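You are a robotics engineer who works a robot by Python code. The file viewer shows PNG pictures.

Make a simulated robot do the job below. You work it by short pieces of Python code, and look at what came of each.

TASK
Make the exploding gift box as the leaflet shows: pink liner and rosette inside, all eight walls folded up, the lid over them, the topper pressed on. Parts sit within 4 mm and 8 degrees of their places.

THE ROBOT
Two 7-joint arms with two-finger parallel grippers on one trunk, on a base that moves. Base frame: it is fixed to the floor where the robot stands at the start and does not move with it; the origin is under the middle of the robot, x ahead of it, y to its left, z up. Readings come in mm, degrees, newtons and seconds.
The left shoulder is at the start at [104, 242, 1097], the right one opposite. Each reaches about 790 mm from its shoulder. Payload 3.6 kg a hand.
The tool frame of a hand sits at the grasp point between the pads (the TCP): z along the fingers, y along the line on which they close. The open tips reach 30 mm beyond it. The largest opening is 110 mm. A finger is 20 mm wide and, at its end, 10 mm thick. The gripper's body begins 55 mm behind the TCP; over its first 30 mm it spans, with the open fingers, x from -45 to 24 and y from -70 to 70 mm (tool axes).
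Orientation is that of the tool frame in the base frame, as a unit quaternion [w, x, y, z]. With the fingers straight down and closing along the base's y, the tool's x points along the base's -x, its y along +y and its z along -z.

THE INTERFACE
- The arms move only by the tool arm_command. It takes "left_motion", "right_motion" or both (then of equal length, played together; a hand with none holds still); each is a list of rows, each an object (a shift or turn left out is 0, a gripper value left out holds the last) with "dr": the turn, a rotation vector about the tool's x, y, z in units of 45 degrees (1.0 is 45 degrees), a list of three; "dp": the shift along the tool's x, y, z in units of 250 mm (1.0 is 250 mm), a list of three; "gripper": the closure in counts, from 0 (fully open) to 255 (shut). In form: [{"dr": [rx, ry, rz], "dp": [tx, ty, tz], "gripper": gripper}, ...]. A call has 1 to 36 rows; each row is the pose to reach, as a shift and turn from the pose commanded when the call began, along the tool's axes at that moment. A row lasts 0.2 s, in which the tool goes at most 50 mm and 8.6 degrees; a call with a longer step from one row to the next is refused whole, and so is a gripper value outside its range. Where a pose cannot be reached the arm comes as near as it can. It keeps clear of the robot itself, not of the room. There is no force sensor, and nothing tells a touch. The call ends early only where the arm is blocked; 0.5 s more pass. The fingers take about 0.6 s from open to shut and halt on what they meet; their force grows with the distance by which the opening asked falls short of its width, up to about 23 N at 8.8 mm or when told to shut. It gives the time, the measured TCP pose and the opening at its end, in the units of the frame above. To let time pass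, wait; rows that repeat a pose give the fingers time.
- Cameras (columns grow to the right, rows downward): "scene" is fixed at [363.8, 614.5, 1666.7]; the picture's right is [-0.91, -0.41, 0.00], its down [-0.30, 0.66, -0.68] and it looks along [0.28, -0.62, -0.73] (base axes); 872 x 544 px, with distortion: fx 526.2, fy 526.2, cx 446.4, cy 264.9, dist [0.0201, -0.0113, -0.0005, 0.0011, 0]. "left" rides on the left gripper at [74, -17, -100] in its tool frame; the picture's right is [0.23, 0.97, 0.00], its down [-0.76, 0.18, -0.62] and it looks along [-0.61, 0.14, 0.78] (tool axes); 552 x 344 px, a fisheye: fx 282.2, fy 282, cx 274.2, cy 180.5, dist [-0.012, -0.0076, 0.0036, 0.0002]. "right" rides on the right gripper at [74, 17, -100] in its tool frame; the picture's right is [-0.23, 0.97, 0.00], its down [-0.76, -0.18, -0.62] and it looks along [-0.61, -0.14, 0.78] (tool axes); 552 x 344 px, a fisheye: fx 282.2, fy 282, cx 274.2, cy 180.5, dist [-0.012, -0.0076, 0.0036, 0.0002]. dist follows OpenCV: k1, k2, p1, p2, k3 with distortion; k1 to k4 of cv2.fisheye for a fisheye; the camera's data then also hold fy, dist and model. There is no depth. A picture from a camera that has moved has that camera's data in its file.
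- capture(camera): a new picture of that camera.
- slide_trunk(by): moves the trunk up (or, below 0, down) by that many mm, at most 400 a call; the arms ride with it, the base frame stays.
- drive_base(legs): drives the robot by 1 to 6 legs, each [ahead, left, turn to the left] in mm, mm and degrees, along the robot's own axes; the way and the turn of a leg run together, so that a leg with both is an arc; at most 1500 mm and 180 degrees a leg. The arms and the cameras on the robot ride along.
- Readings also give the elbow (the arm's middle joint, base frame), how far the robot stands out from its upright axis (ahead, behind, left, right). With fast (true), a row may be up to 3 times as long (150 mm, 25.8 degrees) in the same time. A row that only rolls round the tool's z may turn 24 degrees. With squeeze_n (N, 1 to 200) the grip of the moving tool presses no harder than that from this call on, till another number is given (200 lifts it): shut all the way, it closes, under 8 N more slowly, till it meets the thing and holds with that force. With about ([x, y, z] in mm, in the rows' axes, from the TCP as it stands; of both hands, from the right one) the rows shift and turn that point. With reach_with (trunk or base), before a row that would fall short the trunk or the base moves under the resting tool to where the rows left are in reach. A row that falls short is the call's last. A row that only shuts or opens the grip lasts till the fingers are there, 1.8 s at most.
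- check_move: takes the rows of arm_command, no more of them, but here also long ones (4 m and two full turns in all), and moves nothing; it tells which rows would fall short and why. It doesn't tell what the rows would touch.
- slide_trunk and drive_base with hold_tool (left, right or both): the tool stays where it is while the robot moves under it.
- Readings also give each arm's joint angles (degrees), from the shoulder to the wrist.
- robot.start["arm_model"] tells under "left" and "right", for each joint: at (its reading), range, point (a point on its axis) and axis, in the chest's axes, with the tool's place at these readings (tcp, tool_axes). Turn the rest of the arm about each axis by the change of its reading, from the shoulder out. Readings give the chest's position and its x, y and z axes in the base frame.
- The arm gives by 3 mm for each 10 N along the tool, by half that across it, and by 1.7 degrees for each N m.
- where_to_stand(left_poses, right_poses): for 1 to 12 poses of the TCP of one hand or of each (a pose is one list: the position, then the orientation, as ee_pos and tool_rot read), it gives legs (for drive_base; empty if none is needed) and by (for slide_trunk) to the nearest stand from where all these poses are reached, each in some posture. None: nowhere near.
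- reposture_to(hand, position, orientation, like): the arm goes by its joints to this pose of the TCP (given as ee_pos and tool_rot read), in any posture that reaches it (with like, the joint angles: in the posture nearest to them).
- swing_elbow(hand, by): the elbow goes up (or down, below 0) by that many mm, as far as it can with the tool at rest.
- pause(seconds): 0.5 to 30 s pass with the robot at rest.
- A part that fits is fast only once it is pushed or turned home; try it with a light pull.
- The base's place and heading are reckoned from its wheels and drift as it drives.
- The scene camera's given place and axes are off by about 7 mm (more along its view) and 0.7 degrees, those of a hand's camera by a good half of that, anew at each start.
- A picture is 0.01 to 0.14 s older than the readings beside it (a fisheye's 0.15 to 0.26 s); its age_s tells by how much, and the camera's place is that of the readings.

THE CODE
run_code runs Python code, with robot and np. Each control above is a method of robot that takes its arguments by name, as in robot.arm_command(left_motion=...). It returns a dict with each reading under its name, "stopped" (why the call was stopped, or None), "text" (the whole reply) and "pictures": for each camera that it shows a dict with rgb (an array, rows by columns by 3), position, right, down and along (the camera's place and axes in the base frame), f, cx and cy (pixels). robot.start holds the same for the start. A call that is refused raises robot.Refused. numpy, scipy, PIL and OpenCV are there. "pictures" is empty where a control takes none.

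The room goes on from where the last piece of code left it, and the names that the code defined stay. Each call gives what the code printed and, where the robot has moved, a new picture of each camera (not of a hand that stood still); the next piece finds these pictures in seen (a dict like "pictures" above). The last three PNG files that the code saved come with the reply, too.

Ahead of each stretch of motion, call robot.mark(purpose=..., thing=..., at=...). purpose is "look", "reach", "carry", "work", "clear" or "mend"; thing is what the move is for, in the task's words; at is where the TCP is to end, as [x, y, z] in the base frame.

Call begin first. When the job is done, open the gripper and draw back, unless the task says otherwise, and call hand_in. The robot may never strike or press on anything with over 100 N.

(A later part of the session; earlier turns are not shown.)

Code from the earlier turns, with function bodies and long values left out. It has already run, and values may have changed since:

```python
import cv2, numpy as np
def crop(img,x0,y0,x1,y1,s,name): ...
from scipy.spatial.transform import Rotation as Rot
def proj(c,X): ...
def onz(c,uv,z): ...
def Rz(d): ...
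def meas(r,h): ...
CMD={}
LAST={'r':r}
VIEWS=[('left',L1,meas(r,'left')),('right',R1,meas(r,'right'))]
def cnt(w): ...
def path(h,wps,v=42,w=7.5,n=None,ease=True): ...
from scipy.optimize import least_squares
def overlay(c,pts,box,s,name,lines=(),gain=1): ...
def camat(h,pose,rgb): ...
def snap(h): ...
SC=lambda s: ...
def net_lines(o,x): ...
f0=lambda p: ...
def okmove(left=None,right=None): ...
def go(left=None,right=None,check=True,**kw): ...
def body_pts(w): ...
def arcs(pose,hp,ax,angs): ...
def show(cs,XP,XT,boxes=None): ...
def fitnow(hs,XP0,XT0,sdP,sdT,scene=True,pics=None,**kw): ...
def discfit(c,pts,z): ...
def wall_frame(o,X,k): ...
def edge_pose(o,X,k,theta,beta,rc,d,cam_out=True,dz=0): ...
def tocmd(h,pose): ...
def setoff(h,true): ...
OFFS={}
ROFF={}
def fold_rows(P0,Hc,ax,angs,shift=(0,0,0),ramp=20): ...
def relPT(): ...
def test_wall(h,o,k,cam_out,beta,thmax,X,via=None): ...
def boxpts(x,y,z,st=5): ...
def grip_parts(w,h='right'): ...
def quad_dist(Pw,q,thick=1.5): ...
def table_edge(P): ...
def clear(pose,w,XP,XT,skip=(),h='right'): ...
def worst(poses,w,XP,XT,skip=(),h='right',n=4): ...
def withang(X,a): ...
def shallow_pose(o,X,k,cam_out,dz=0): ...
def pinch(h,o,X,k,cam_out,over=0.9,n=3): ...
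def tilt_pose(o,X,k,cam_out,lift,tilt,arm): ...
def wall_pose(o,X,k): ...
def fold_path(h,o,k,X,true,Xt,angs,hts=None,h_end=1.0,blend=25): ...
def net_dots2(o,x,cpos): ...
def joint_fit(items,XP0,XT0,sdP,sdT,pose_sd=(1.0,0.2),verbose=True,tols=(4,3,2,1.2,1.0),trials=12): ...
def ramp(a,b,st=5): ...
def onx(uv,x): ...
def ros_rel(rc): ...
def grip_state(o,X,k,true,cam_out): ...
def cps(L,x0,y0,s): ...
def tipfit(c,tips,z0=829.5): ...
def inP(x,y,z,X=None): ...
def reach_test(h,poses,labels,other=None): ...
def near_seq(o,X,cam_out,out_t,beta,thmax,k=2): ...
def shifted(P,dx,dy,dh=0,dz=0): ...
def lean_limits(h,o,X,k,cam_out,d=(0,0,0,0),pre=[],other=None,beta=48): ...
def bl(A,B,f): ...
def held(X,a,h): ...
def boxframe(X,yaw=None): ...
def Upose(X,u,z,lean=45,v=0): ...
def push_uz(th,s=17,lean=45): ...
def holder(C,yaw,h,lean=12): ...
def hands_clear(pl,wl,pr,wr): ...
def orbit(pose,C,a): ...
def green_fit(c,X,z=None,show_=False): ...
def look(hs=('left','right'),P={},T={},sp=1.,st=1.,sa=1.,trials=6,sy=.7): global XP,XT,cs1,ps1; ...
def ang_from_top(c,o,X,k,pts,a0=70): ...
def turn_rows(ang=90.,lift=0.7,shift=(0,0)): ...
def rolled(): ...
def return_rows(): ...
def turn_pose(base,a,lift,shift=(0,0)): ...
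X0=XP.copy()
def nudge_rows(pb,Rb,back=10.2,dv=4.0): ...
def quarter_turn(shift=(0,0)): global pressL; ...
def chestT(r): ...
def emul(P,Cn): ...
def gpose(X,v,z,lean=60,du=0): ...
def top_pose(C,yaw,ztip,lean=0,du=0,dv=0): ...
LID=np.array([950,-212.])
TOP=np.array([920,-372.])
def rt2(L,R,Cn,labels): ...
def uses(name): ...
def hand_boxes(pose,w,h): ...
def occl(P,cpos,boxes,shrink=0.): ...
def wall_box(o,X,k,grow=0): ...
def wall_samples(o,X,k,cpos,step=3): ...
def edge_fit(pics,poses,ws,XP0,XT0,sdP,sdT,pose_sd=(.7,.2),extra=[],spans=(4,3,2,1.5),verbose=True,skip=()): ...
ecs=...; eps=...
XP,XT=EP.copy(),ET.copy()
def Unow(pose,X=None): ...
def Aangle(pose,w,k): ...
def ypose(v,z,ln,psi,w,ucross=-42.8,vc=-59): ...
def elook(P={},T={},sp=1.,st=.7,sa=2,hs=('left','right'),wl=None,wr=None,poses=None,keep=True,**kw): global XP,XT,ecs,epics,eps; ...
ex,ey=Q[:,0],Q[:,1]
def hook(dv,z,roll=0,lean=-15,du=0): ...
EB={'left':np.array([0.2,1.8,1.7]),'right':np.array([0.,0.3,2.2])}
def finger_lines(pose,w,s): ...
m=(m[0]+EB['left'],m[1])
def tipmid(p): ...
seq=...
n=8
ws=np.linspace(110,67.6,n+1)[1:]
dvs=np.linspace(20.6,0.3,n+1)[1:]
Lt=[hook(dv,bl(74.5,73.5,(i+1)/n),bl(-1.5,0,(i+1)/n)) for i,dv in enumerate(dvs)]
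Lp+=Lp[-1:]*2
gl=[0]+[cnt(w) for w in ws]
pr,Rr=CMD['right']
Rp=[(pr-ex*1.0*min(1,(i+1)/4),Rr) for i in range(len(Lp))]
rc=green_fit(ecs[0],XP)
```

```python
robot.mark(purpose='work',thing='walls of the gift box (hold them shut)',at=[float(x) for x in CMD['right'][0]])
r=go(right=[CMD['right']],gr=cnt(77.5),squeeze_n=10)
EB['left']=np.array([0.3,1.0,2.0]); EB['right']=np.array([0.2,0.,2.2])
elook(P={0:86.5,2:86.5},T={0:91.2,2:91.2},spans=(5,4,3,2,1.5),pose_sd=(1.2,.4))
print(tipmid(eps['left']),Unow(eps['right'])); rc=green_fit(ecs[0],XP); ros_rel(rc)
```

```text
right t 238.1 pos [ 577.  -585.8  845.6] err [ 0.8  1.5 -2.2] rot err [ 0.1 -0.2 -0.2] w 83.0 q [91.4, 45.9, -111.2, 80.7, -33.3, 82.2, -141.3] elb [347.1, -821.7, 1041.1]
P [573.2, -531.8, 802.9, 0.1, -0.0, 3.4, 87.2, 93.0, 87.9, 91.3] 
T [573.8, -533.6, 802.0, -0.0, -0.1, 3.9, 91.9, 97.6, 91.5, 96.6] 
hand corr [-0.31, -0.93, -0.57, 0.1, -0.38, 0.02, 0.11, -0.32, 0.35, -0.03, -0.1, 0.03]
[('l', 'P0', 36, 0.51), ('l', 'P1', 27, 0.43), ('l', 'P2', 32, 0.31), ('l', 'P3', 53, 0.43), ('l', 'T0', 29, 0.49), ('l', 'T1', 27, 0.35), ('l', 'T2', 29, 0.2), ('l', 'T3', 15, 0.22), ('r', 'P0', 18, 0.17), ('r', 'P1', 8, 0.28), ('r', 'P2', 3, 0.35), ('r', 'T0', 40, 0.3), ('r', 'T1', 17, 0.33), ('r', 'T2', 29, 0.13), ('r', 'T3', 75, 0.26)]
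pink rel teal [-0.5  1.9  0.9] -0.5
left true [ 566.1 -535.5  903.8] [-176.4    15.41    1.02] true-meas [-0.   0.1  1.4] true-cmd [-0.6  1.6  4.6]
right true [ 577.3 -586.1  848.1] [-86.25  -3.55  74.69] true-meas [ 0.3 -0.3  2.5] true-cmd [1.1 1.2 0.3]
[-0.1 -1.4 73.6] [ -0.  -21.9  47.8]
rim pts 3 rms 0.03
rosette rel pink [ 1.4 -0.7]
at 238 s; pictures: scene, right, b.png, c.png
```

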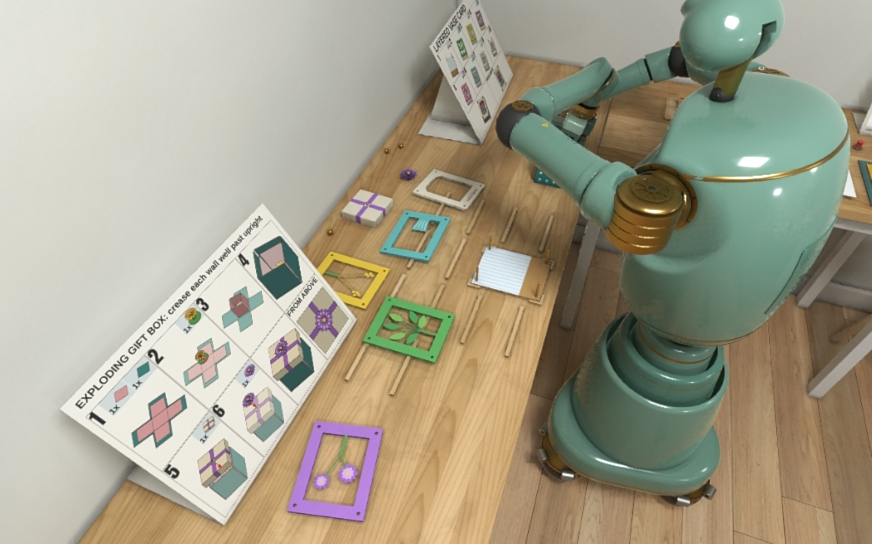

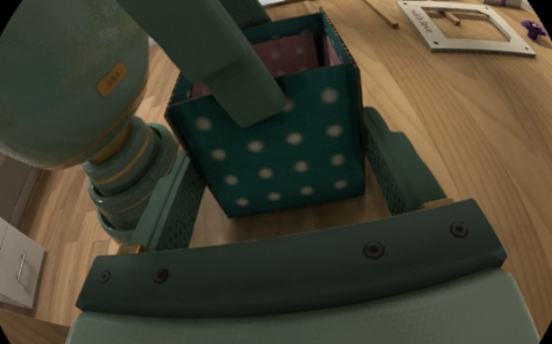

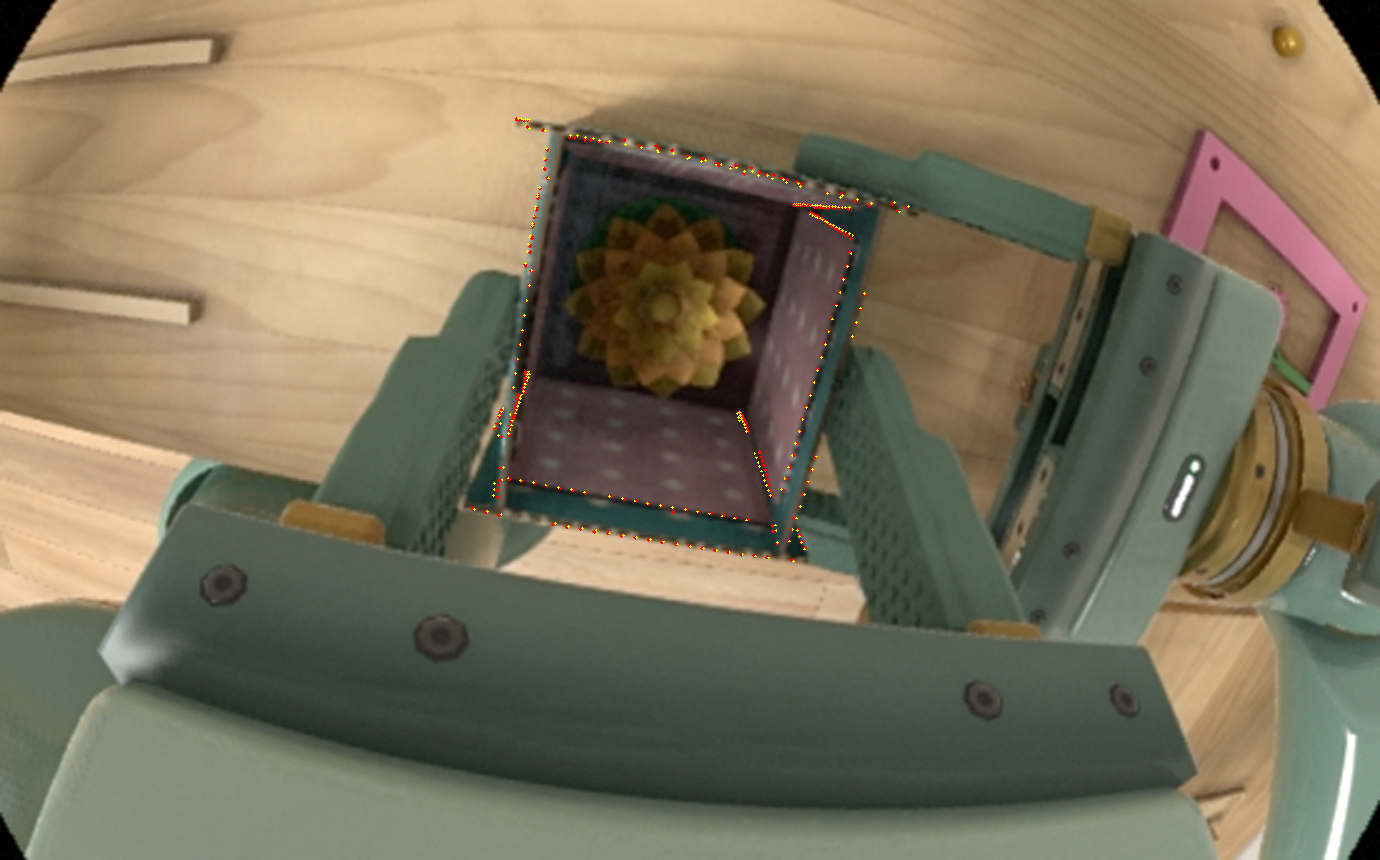

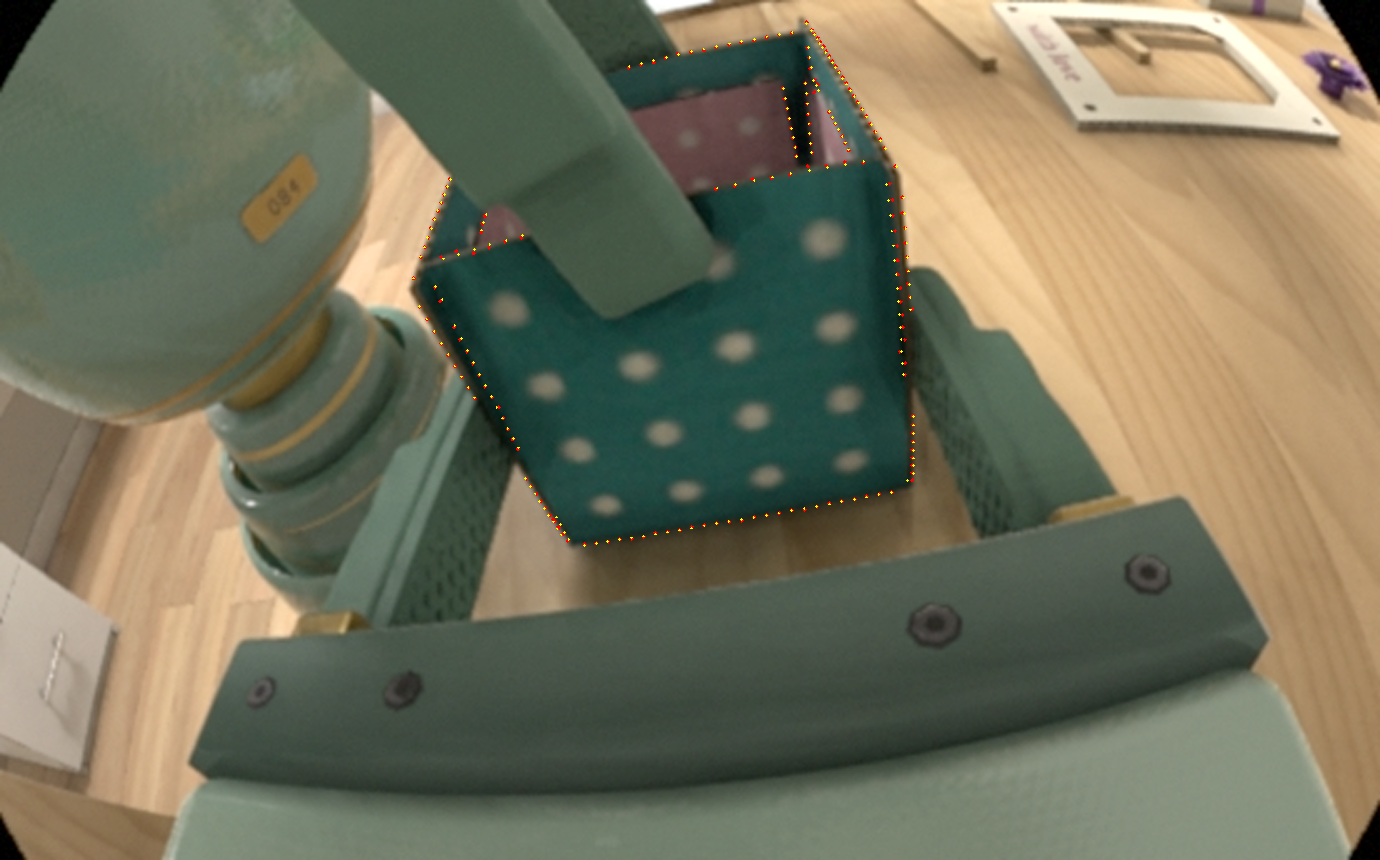

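```python
prevL=[v for v in VIEWS if v[0]=='left'][-1][1]['rgb']
def avgpic(h,n=6):
    ps=[snap(h) for _ in range(n)]; c=dict(ps[0]); c['rgb']=np.mean([p['rgb'].astype(float) for p in ps],0); return c
nowL=avgpic('left')['rgb']
br=lambda im:(255*np.clip((im/255.)**.55*1.25,0,1)).astype(np.uint8)
crop(br(prevL),180,30,380,240,5,'a.png'); crop(br(nowL),180,30,380,240,5,'b.png')
```

```text
at 238 s; pictures: a.png, b.png
```

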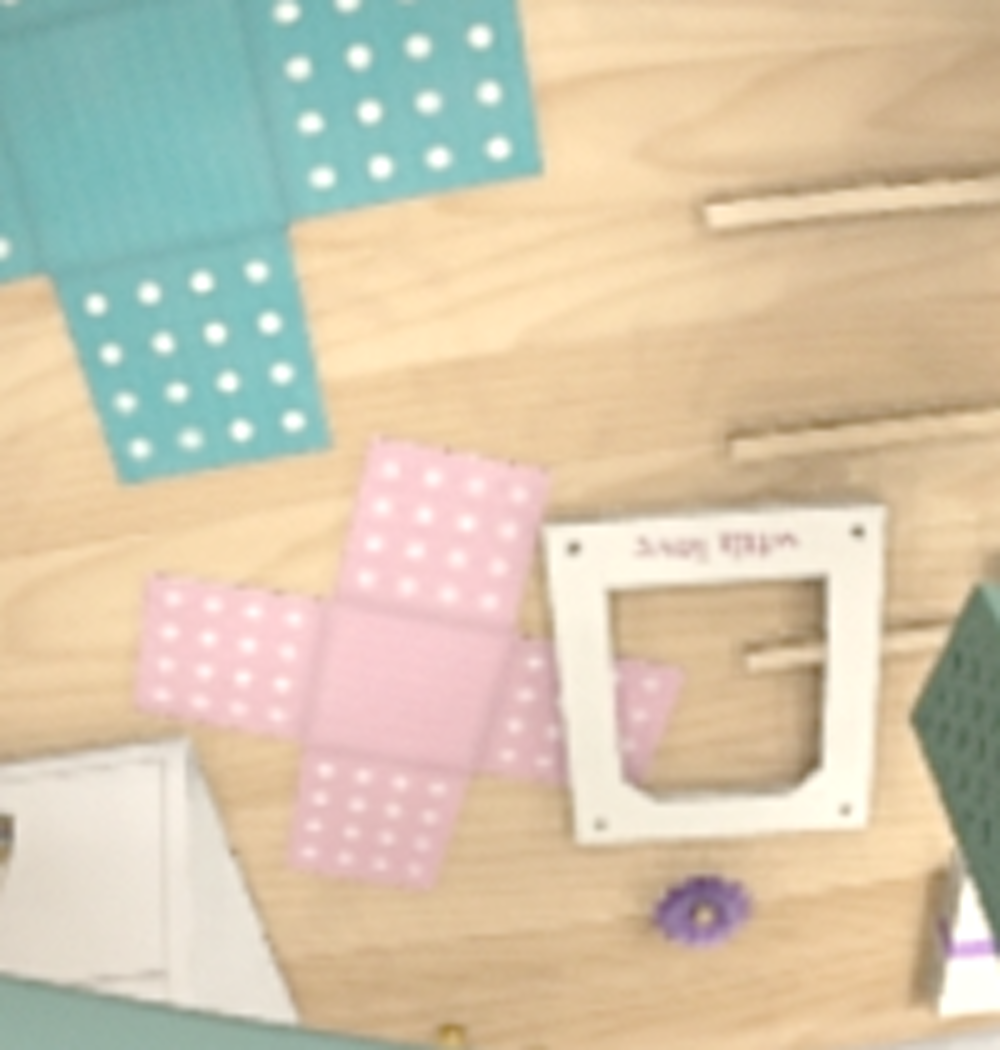

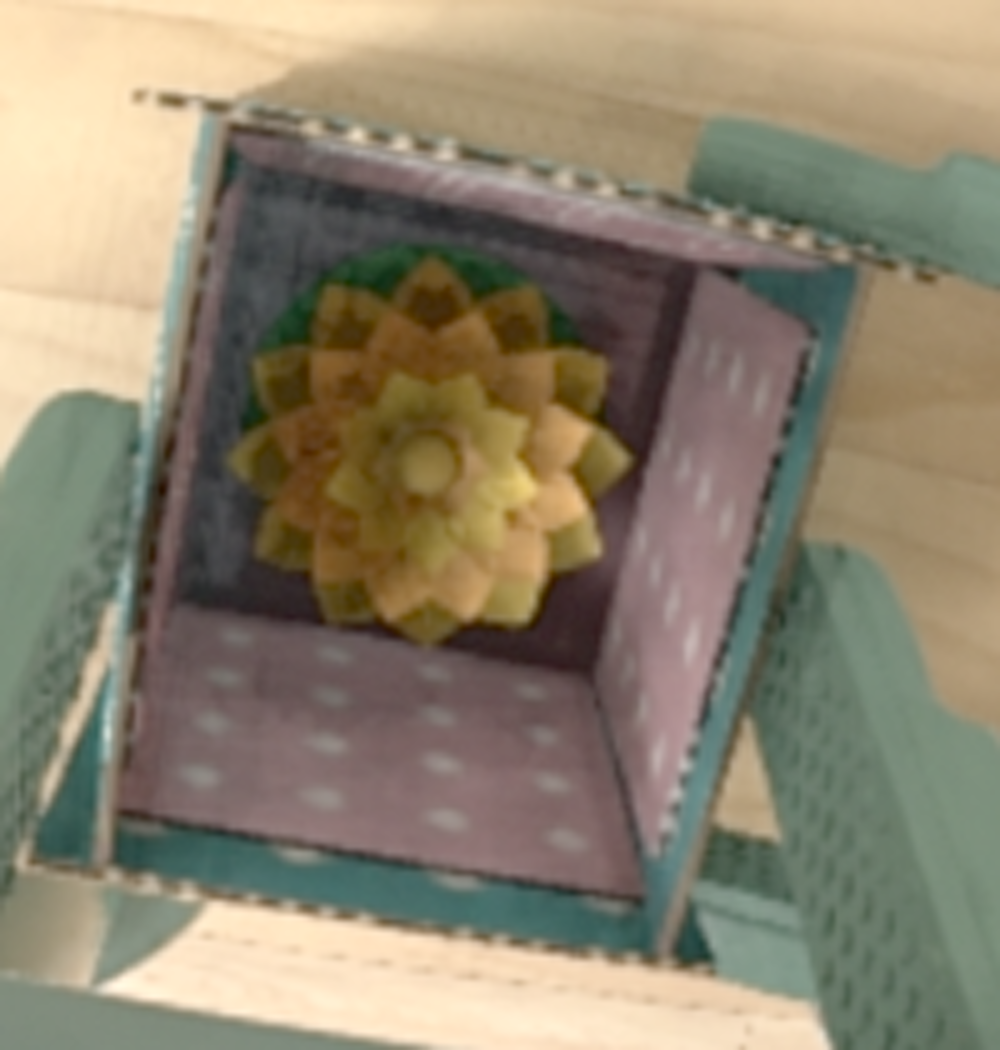

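```python
cl=camat('left',eps['left'],nowL.astype(np.uint8))
def cpx(pts,x0=180,y0=30,s=5): return (np.array(pts,float)+.5)/s-.5+[x0,y0]
C,Q,yaw=boxframe(XT)
for nm,p in [('NR',(593,680)),('FR',(700,262)),('NL',(175,603))]:
    print(nm,(Q.T@(onz(cl,cpx([p])[0],803.5)-C)).round(1))
dots=cpx([(237,637),(337,654),(437,672),(532,692),(226,677),(332,696),(438,716),(541,737),(212,722),(325,742),(440,763),(552,783),(199,776),(321,797),(445,819),(565,841),(768,392),(735,378),(712,355),(703,498),(685,470),(690,637),(672,605),(657,570),(660,760)])
def pfit(c,dots,X0):
    W=net_dots2('P',X0,c['position']); u=proj(c,W); idx=np.array([32+np.argmin(np.linalg.norm(u[32:]-d,axis=1)) for d in dots]); 
    def f(x):
        X=X0.copy(); X[[0,1,5,8,9]]=x; return (proj(c,net_dots2('P',X,c['position'])[idx])-dots).ravel()
    s=least_squares(f,X0[[0,1,5,8,9]],loss='soft_l1',f_scale=.5); X=X0.copy(); X[[0,1,5,8,9]]=s.x; print(idx,np.abs(s.fun).round(1)); return X
X0=XP.copy(); X0[:2]=C[:2]; X0[2]=803.
XP=pfit(cl,dots,X0); print(XP.round(1)); relPT()
for z in (830,834,837): print(z,(Q.T@(onz(cl,cpx([(428,463)])[0],z)-C)).round(1))
rc=green_fit(cl,XP); ros_rel(rc)
overlay(cl,net_dots2('P',XP,cl['position'])[32:],(180,30,380,240),5,'a.png',net_lines('P',XP)+net_lines('T',XT),gain=1.8)
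```

```text
Traceback (most recent call last):
  File "code199", line 5, in <module>
    print(nm,(Q.T@(onz(cl,cpx([p])[0],803.5)-C)).round(1))
              ~~~^^~~~~~~~~~~~~~~~~~~~~~~~~~~~~
ValueError: matmul: Input operand 1 has a mismatch in its core dimension 0, with gufunc signature (n?,k),(k,m?)->(n?,m?) (size 1 is different from 3)
at 238 s; pictures: none, as the robot has not moved
```

```python
for nm,p in [('NR',(593,680)),('FR',(700,262)),('NL',(175,603))]:
    print(nm,((onz(cl,cpx([p]),803.5)-C)@Q).round(1))
dots=cpx([(237,637),(337,654),(437,672),(532,692),(226,677),(332,696),(438,716),(541,737),(212,722),(325,742),(440,763),(552,783),(199,776),(321,797),(445,819),(565,841),(768,392),(735,378),(712,355),(703,498),(685,470),(690,637),(672,605),(657,570),(660,760)])
def pfit(c,dots,X0):
    W=net_dots2('P',X0,c['position']); u=proj(c,W); idx=np.array([32+np.argmin(np.linalg.norm(u[32:]-d,axis=1)) for d in dots]); 
    def f(x):
        X=X0.copy(); X[[0,1,5,8,9]]=x; return (proj(c,net_dots2('P',X,c['position'])[idx])-dots).ravel()
    s=least_squares(f,X0[[0,1,5,8,9]],loss='soft_l1',f_scale=.5); X=X0.copy(); X[[0,1,5,8,9]]=s.x; print(idx,np.abs(s.fun).round(1)); return X
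X0=XP.copy(); X0[:2]=C[:2]; X0[2]=803.
XP=pfit(cl,dots,X0); print(XP.round(1)); relPT()
for z in (830,834,837): print(z,((onz(cl,cpx([(428,463)]),z)-C)@Q).round(1))
rc=green_fit(cl,XP); ros_rel(rc)
overlay(cl,net_dots2('P',XP,cl['position'])[32:],(180,30,380,240),5,'a.png',net_lines('P',XP)+net_lines('T',XT),gain=1.8)
```

```text
NR [[-35.9 -35.2   1.5]]
FR [[ 33.6 -35.1   1.5]]
NL [[-35.9  33.4   1.5]]
[32 33 34 35 36 37 38 39 40 41 42 43 44 45 46 47 63 59 55 58 54 61 57 53
 60] [0.  0.2 0.3 0.5 0.7 0.7 0.4 0.4 0.1 0.  0.  0.1 0.3 0.1 0.3 0.2 0.5 0.
 0.5 0.2 0.1 0.2 0.3 0.3 0.3 0.4 0.4 0.1 0.1 0.1 0.4 0.2 1.2 0.4 0.2 0.4
 0.4 1.1 0.3 1.5 0.1 0.7 0.4 0.3 0.2 0.7 0.  0.  0.4 1.3]
[ 572.6 -534.7  803.     0.1   -0.     3.3   87.2   93.    87.6   92.9]
pink rel teal [-1.3 -1.   1. ] -0.6
830 [[-1.   0.5 28. ]]
834 [[-0.2  0.8 32. ]]
837 [[ 0.4  1.  35. ]]
rim pts 3 rms 0.07
rosette rel pink [2.7 2.8]
at 238 s; pictures: a.png
```

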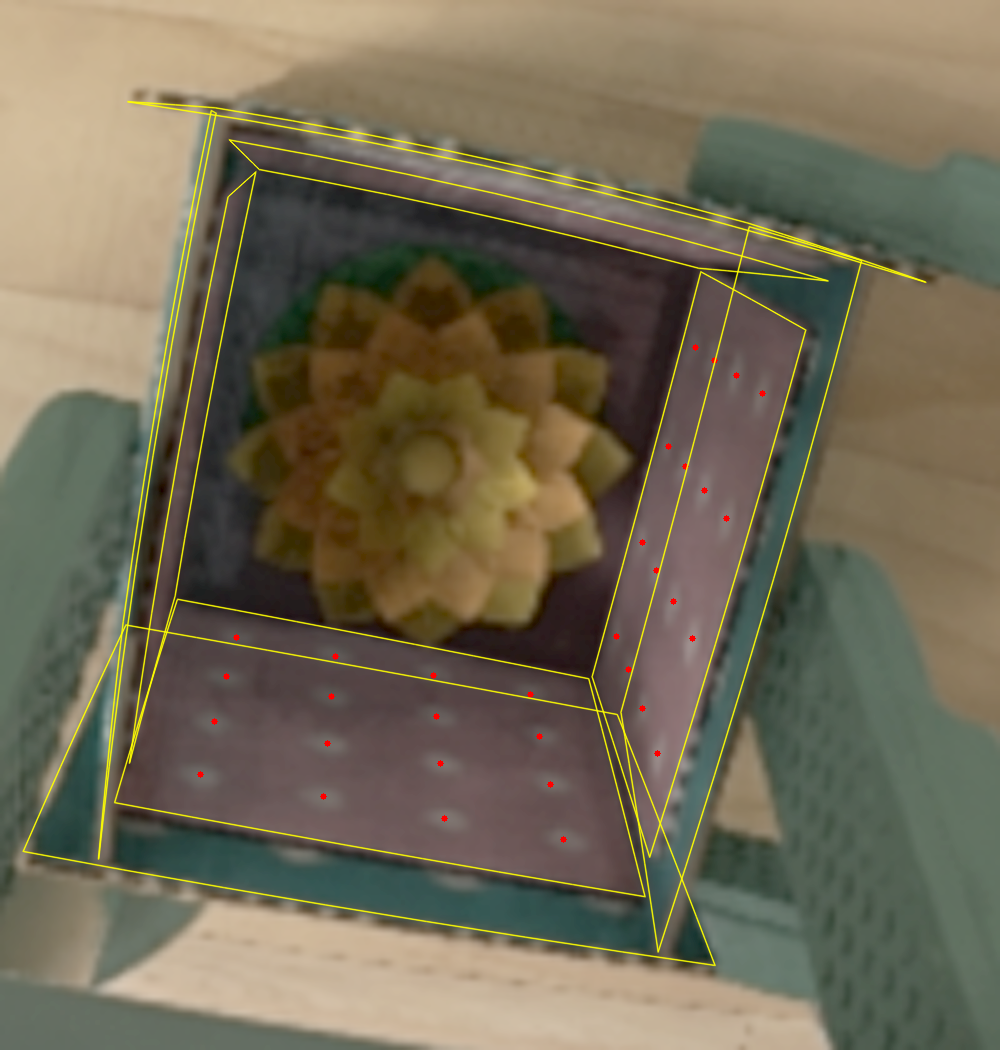

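```python
XP[:2]=(C-0.6*Q[:,0]-0.6*Q[:,1])[:2]
R_before=avgpic('right',4)
robot.mark(purpose='clear',thing='right and left walls of the gift box',at=[float(x) for x in CMD['left'][0]+[0,0,1]])
pl,Rl=CMD['left']
r=go(left=[(pl,Rl),(pl+[0,0,1],Rl),(pl+[0,0,1.5],Rl)],gl=cnt(76))
R_after=snap('right'); print(r['right_width'])
crop(br(R_before['rgb']),140,0,400,240,4,'a.png'); crop(br(R_after['rgb']),140,0,400,240,4,'b.png')
```

```text
left t 239.2 pos [ 566.3 -536.6  902.7] err [-0.4  0.5  1.9] rot err [-0.3  0.  -0.1] w 76.1 q [102.9, -8.7, -92.7, 87.7, -142.3, 115.8, 79.8] elb [608.9, -262.5, 1100.6]
83.0
at 239 s; pictures: scene, left, a.png, b.png
```

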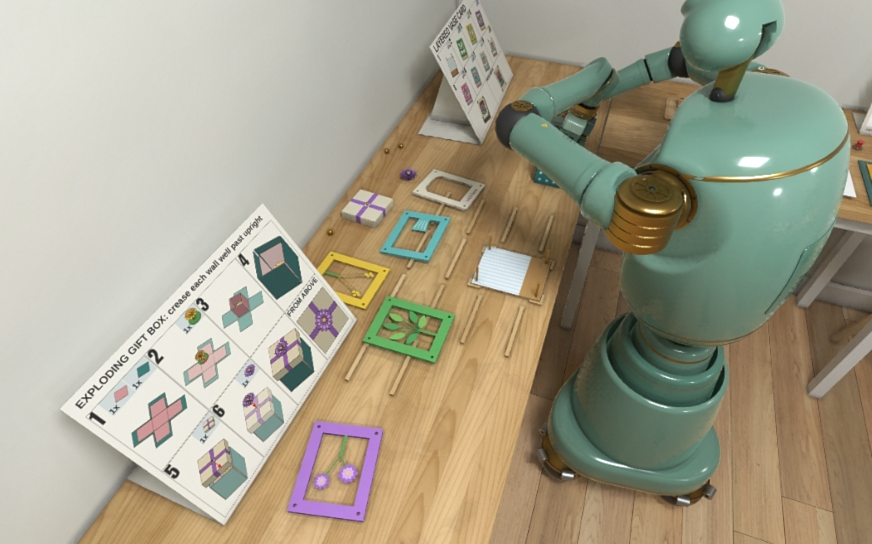

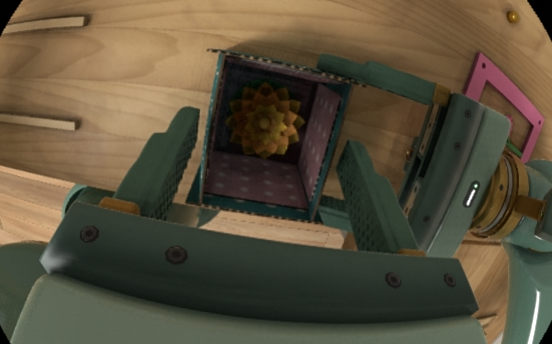

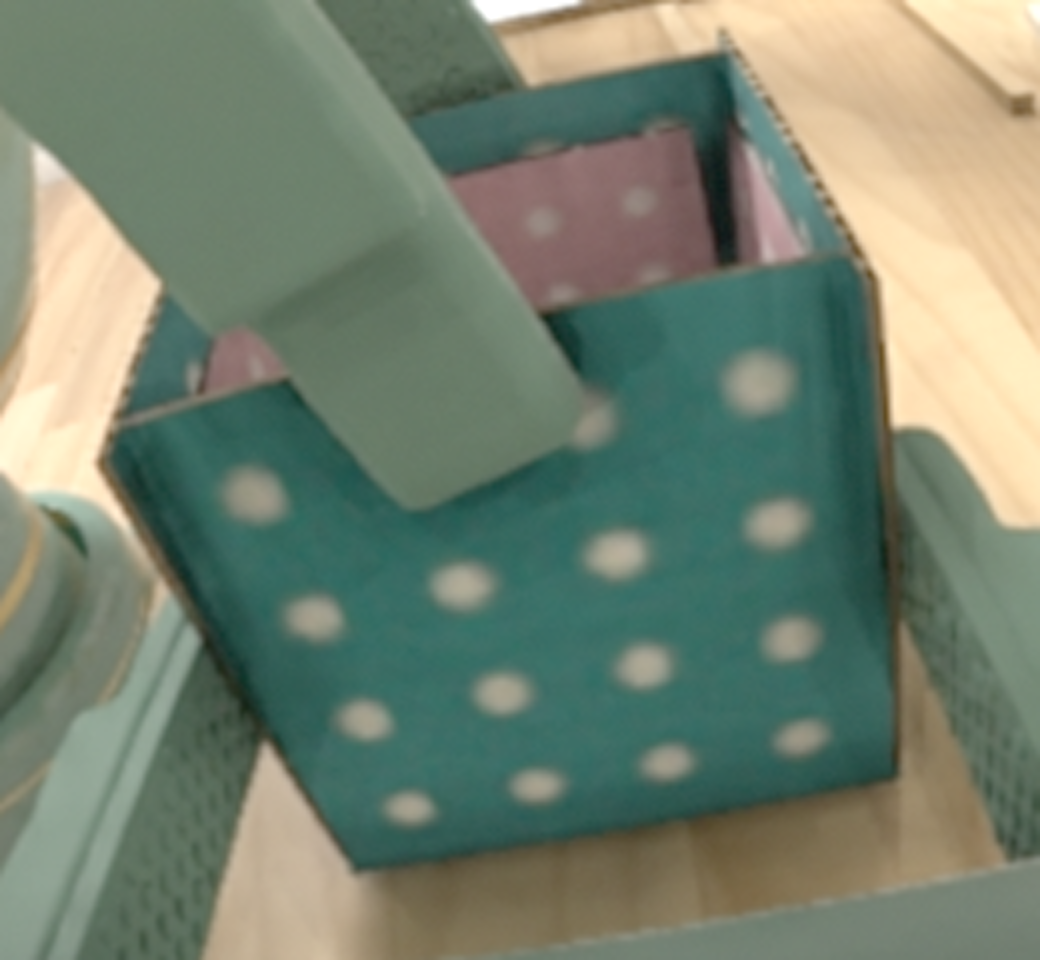

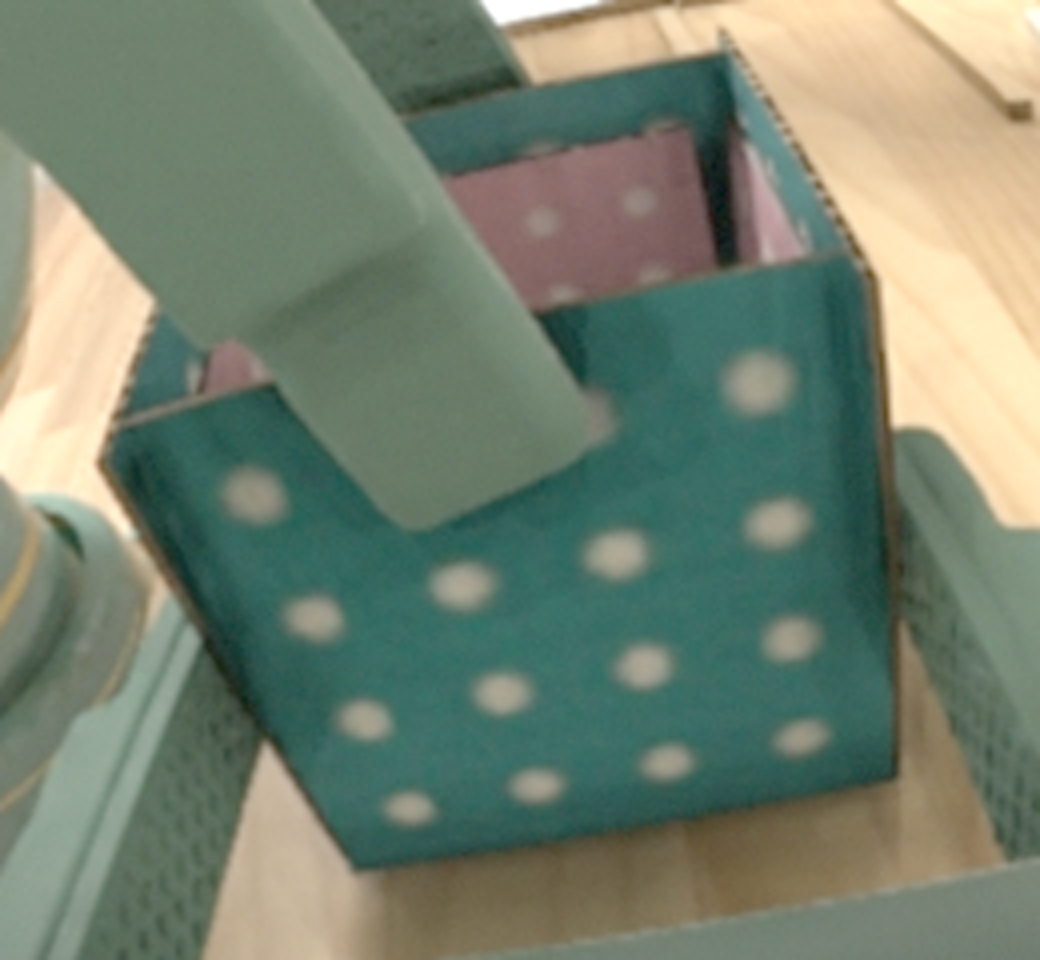

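```python
sc=SC(avgpic('scene',4)); print(sc.keys())
crop(sc['rgb'].astype(np.uint8),290,130,450,270,8,'a.png')
print(LID,TOP)
print(onz(sc,np.array([[305,248],[340,207],[400,131],[440,78],[120,490]],float),800.5).round(0))
Ll=[(np.array([LID[0],LID[1],z])+np.array([[46.5,46.5,0],[46.5,-46.5,0],[-46.5,-46.5,0],[-46.5,46.5,0],[46.5,46.5,0]])) for z in(800.5,821.5)]
sc8=dict(sc); sc8['rgb']=sc['rgb'].astype(np.uint8)
overlay(sc8,np.array([[TOP[0],TOP[1],812.]]),(290,130,450,270),8,'a.png',Ll)
```

```text
dict_keys(['position', 'right', 'down', 'along', 'f', 'cx', 'cy', 'fy', 'dist', 'model', 'age_s', 'rgb'])
[ 950. -212.] [ 920. -372.]
[[1017.  -40.  800.]
 [1021. -197.  800.]
 [1041. -559.  800.]
 [1066. -895.  800.]
 [ 972.  535.  800.]]
at 239 s; pictures: a.png
```

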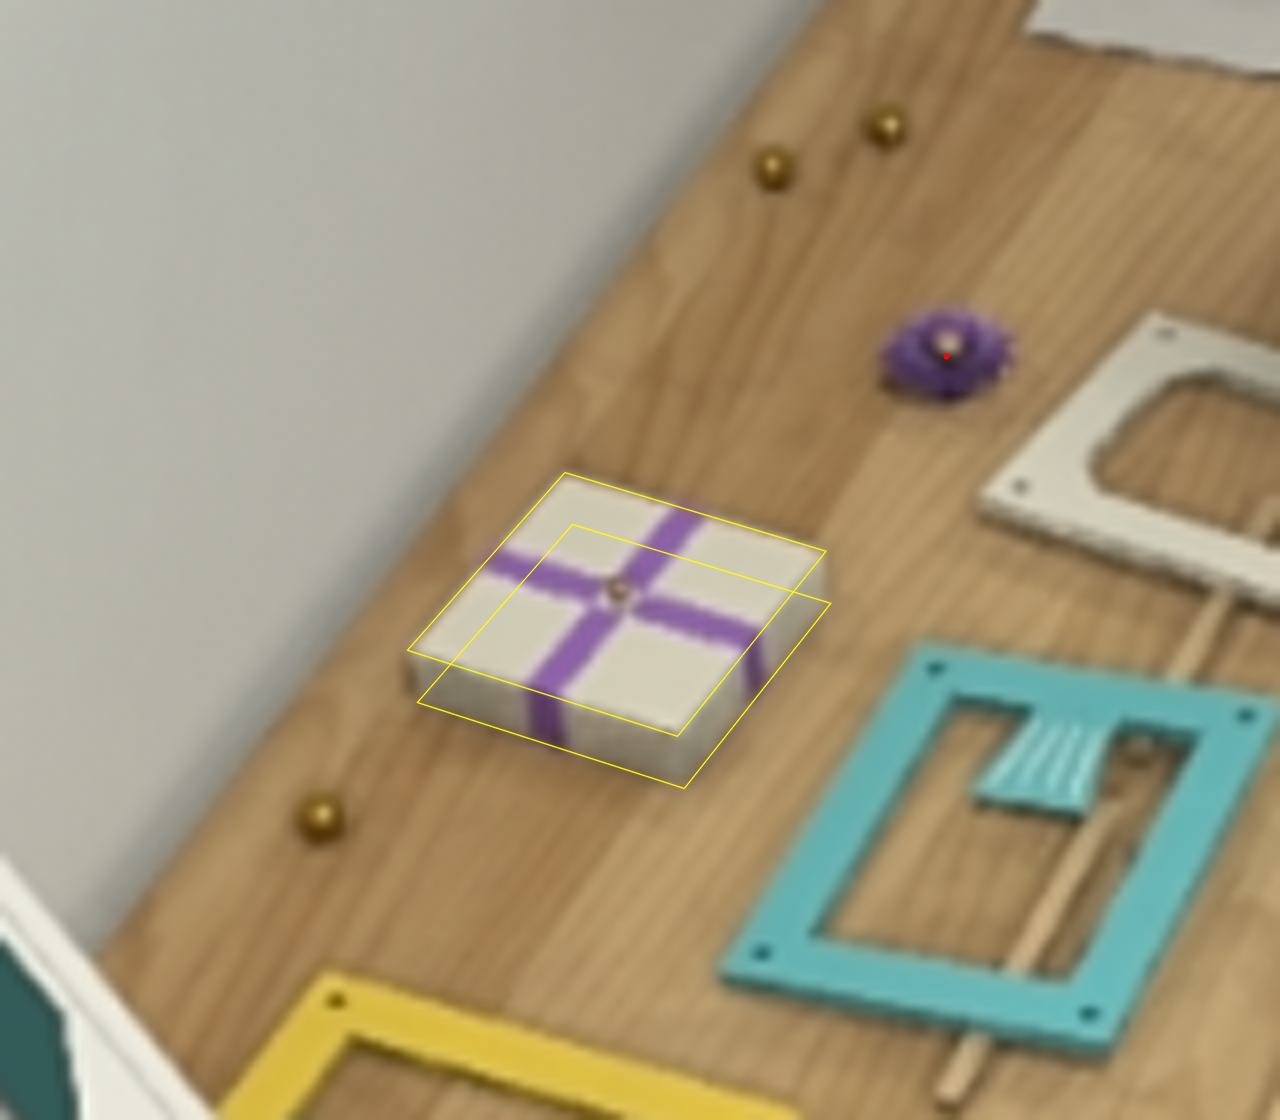

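```python
OFFS['left']=np.array([-0.2,1.5,4.0]); ROFF['left']=np.zeros(3)
rp=eps['right']
for ln in (-20,-23,-26):
    P=[hook(0,110,0,-16),top_pose((700,-430),yaw,945,lean=ln),top_pose(LID,0,880,lean=ln,du=-5),top_pose(LID,0,807,lean=ln,du=-5),top_pose(LID,0,920,lean=ln,du=-5),top_pose(C,yaw,915,lean=ln,du=-5),top_pose(C,yaw,868,lean=ln,du=-5),top_pose(C,yaw,930,lean=ln,du=-5)]
    camx=(P[3][0]+grip_parts(110,'left')['cam']@P[3][1].T)[:,0].max()
    print(ln,reach_test('left',P,list('abcdefgh')),round(camx),hands_clear(P[6],105,rp,83))
print(LAST['r']['text'][-900:])
print([j['range'] for j in robot.start['arm_model']['left']['joints']] if 'joints' in robot.start['arm_model']['left'] else robot.start['arm_model']['left'])
```

```text
-20 OK 1001 [('Lfinger-Rfinger', 26.8), ('Lfinger-Rbody', 30.9), ('Lbody-Rcam', 43.1)]
-23 OK 993 [('Lfinger-Rfinger', 26.4), ('Lfinger-Rbody', 30.6), ('Lbody-Rcam', 44.7)]
-26 OK 985 [('Lfinger-Rfinger', 25.9), ('Lfinger-Rbody', 30.5), ('Lbody-Rcam', 46.7)]
time: 239.2
left_ee_pos: [566.3, -536.6, 902.7]
left_tool_rot: [-0.002, 0.991, 0.032, 0.133]
left_width: 76.1
left_joint angles: [102.9, -8.7, -92.7, 87.7, -142.3, 115.8, 79.8]
left_elbow: [608.9, -262.5, 1100.6]
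right_ee_pos: [577.4, -585.7, 845.4]
right_tool_rot: [-0.446, 0.54, 0.578, 0.418]
right_width: 83.0
right_joint angles: [91.2, 45.8, -111.2, 80.5, -33.2, 82.4, -141.5]
right_elbow: [346.6, -822.8, 1043.7]
left joints allow a turn about the tool's z of: [260.0, -100.0]
trunk travel left (down, up): [-219.0, 544.0]
robot x, y, heading: [173.2, -297.4, -18.5]
stands out: [608.0, 290.0, 303.0, 520.0]
chest position: [252.1, -320.3, 1107.9]
chest axes: [[0.9235, -0.3077, -0.2289], [0.3161, 0.9487, 0.0001], [0.2171, -0.0725, 0.9734]]
{'at': [142.41, 9.25, -91.95, 90.37, -89.92, 115.27, -136.42], 'range': [[-66.0, 170.0], [-23.0, 147.0], [-147.0, 147.0], [2.0, 144.0], [-164.0, 164.0], [-164.0, 164.0], [-172.0, 172.0]], 'point': [[19.4, 173.9, 0.1], [19.4, 241.9, 0.1], [75.7, 257.0, 73.3], [210.7, 263.3, 247.3], [239.4, 176.8, 279.5], [263.1, -16.5, 299.4], [276.1, -16.6, 246.0]], 'axis': [[0.0, -1.0, 0.0002], [-0.7927, 0.0002, 0.6096], [-0.6017, -0.1608, -0.7824], [0.7889, 0.0335, -0.6136], [-0.121, 0.9874, -0.1017], [0.4621, 0.6277, 0.6265], [-0.2357, 0.0004, 0.9718]], 'slides': [False, False, False, False, False, False, False], 'tcp': [307.9, -16.6, 114.8], 'tool_axes': [[-0.9718, -0.0003, -0.2357], [-0.0002, 1.0, -0.0004], [0.2357, -0.0004, -0.9718]]}
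at 239 s; pictures: scene
```

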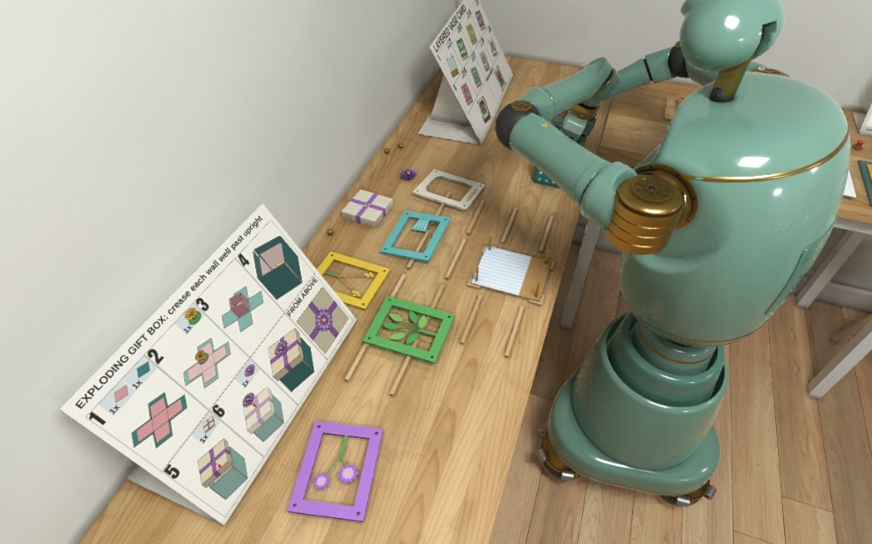

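```python
LN=-23
W=[hook(0,96,0,-15.5),hook(12,120,0,-17,du=12),top_pose((740,-385),2,945,lean=-21),top_pose((900,-240),0,905,lean=LN),top_pose(LID,0,862,lean=LN,du=-14)]
Lp=path('left',[tocmd('left',p) for p in W],v=34,w=5); Lp+=Lp[-1:]
print(len(Lp),worst([(p+OFFS['left'],R) for p,R in Lp[:2]],76,XP,XT,h='left',n=2))
robot.mark(purpose='reach',thing='lid',at=[float(x) for x in tocmd('left',top_pose(LID,0,807.5,lean=LN,du=-5))[0]])
r=go(left=Lp,gl=[None,None,cnt(85),cnt(100),0])
print(r['right_width'],r['right_ee_pos'])
L1=avgpic('left',3); R1=snap('right')
cl=camat('left',(meas(r,'left')[0]+np.array([0.3,1.,1.5]),meas(r,'left')[1]),L1['rgb'].astype(np.uint8))
def lid_lines(x,a=46.5,hgt=21):
    Qq=Rz(x[3]); sq=np.array([[a,a,0],[a,-a,0],[-a,-a,0],[-a,a,0],[a,a,0]])@Qq.T
    return [sq+[x[0],x[1],x[2]],sq+[x[0],x[1],x[2]-hgt]]
overlay(cl,[],(100,0,460,260),3.5,'a.png',lid_lines([950,-212,821.5,0]))
crop(br(R1['rgb']),140,0,400,240,4,'b.png')
```

```text
19 [('finger-T3', (9.2, 0)), ('finger-T1', (9.8, 0))]
left t 243.3 pos [ 925.5 -213.9  886.7] err [ 0.7 -0.4  1.7] rot err [ 0.  -0.1 -0.1] w 109.8 q [100.5, 40.0, -93.3, 72.5, -133.4, 83.7, 30.9] elb [647.0, -6.3, 1089.4]
83.0 [577.3, -585.3, 845.2]
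at 243 s; pictures: scene, left, a.png, b.png
```

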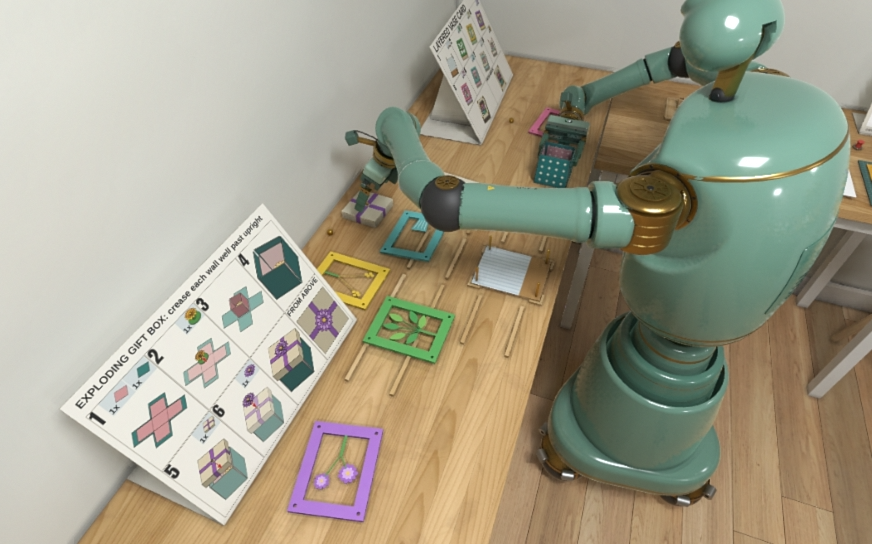

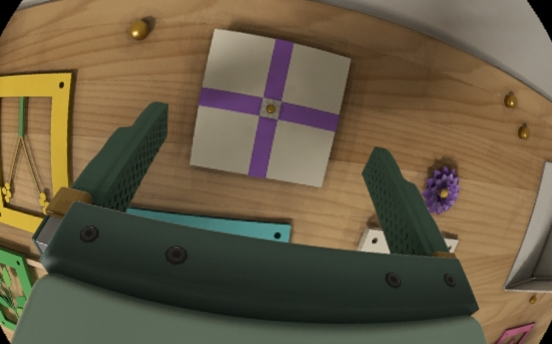

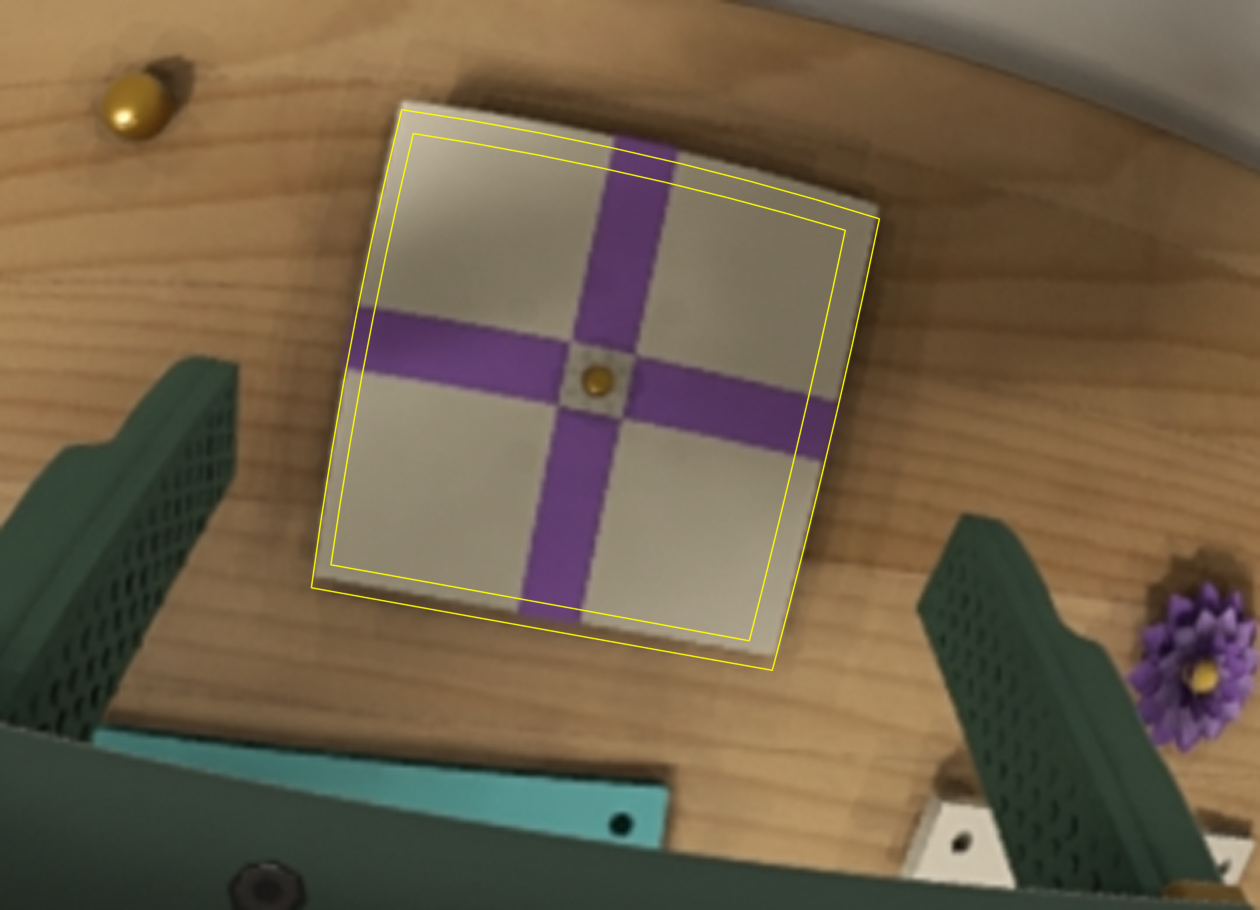

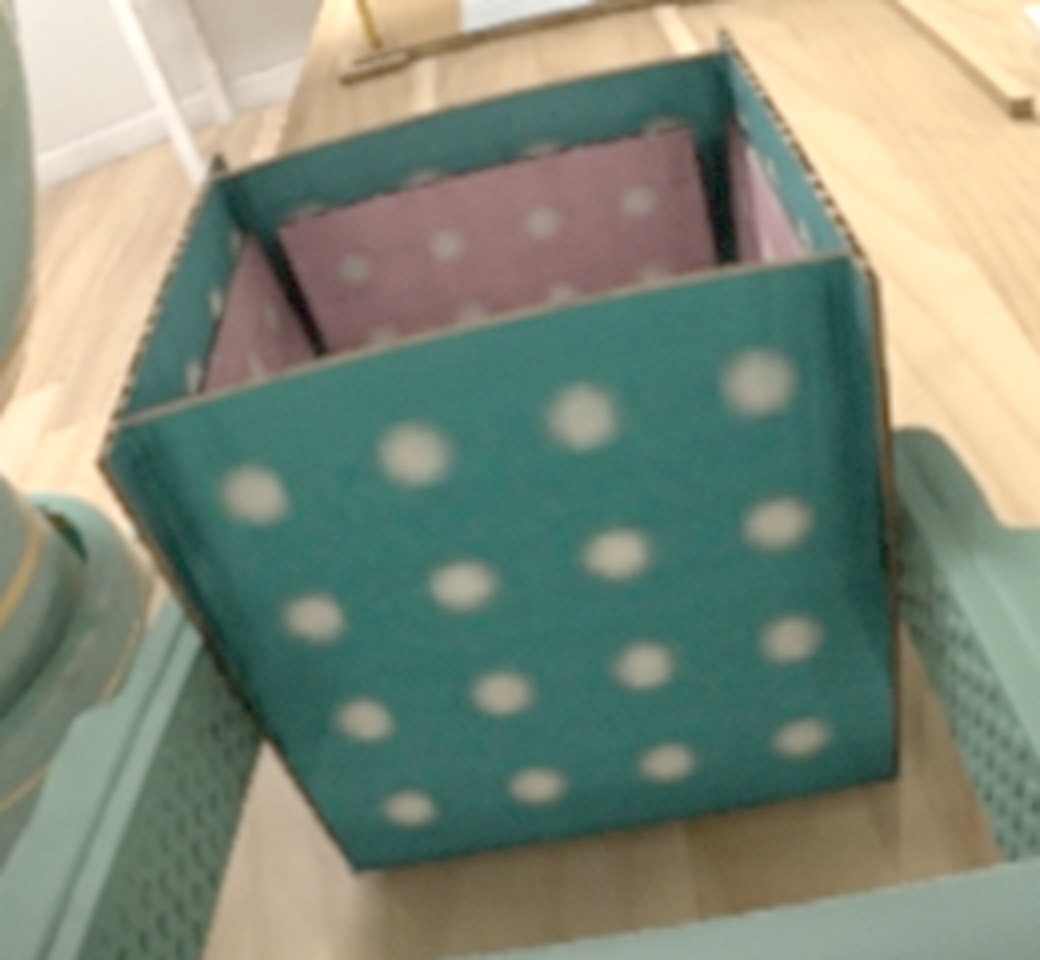

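```python
def sq_edges(c,x0,a=46.5,free=(0,1,2,3),spans=(5,3,2),occ=[],Rfun=None,verbose=True):
    """fit the lid's top face; x=[x,y,z,yaw,tilt about x,tilt about y]"""
    im=cv2.GaussianBlur((c['rgb']/255.).astype(np.float32)**0.8,(0,0),0.6); x=np.array(x0,float); free=list(free)
    S=[];T=[]
    for k in range(4):
        for s in np.arange(-a+3,a-2,2.): S.append(Rz(90*k)@[a,s,0]); T.append(Rz(90*k)@[0,1,0])
    S=np.array(S);T=np.array(T); Rq=lambda x:Rz(x[3])@Rot.from_rotvec(np.radians([x[4],x[5],0])).as_matrix()
    for span in spans:
        W=x[:3]+S@Rq(x).T; ok=~occl(W,c['position'],occ); u=proj(c,W); t=proj(c,W+T@Rq(x).T*.5)-u; t/=np.linalg.norm(t,axis=1)[:,None]; n=np.c_[-t[:,1],t[:,0]]
        ss=np.arange(-span-1,span+1.01,.25); U=(u[:,None]+ss[None,:,None]*n[:,None]).astype(np.float32)
        v=sum(cv2.remap(im,U[...,0]+np.float32(b*t[:,:1]),U[...,1]+np.float32(b*t[:,1:]),cv2.INTER_LINEAR) for b in(-2,-1,0,1,2))/5
        gm=np.linalg.norm(v[:,4:]-v[:,:-4],axis=2); s2=ss[2:-2]; j=gm.argmax(1); ok&=(j>0)&(j<len(s2)-1)&(gm.max(1)>.02)&(u[:,1]>5)&(u[:,1]<338)
        tg=u+s2[j][:,None]*n
        def f(y):
            z=x.copy(); z[free]=y; return ((proj(c,z[:3]+S[ok]@Rq(z).T)-tg[ok])*n[ok]).sum(1)
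        s=least_squares(f,x[free],loss='soft_l1',f_scale=.4); x[free]=s.x
    if verbose: print('lid',x.round(2),'n',ok.reshape(4,-1).sum(1),'med',np.median(abs(s.fun)).round(2))
    return x
XL=sq_edges(cl,[952,-212,821.5,0,0,0]); sq_edges(cl,XL,free=range(6))
print(cl['position'],onz(cl,np.array([[340,8],[400,23],[460,46]],float),800.5).round(0))
```

```text
lid [ 952.45 -211.74  821.13    0.34    0.      0.  ] n [44 44 44 44] med 0.03
lid [ 952.37 -211.74  821.1     0.34   -0.04   -0.4 ] n [44 44 44 44] med 0.04
[ 954.19050543 -196.92532109 1005.8099472 ] [[1042. -249.  800.]
 [1049. -301.  800.]
 [1056. -369.  800.]]
at 243 s; pictures: none, as the robot has not moved
```

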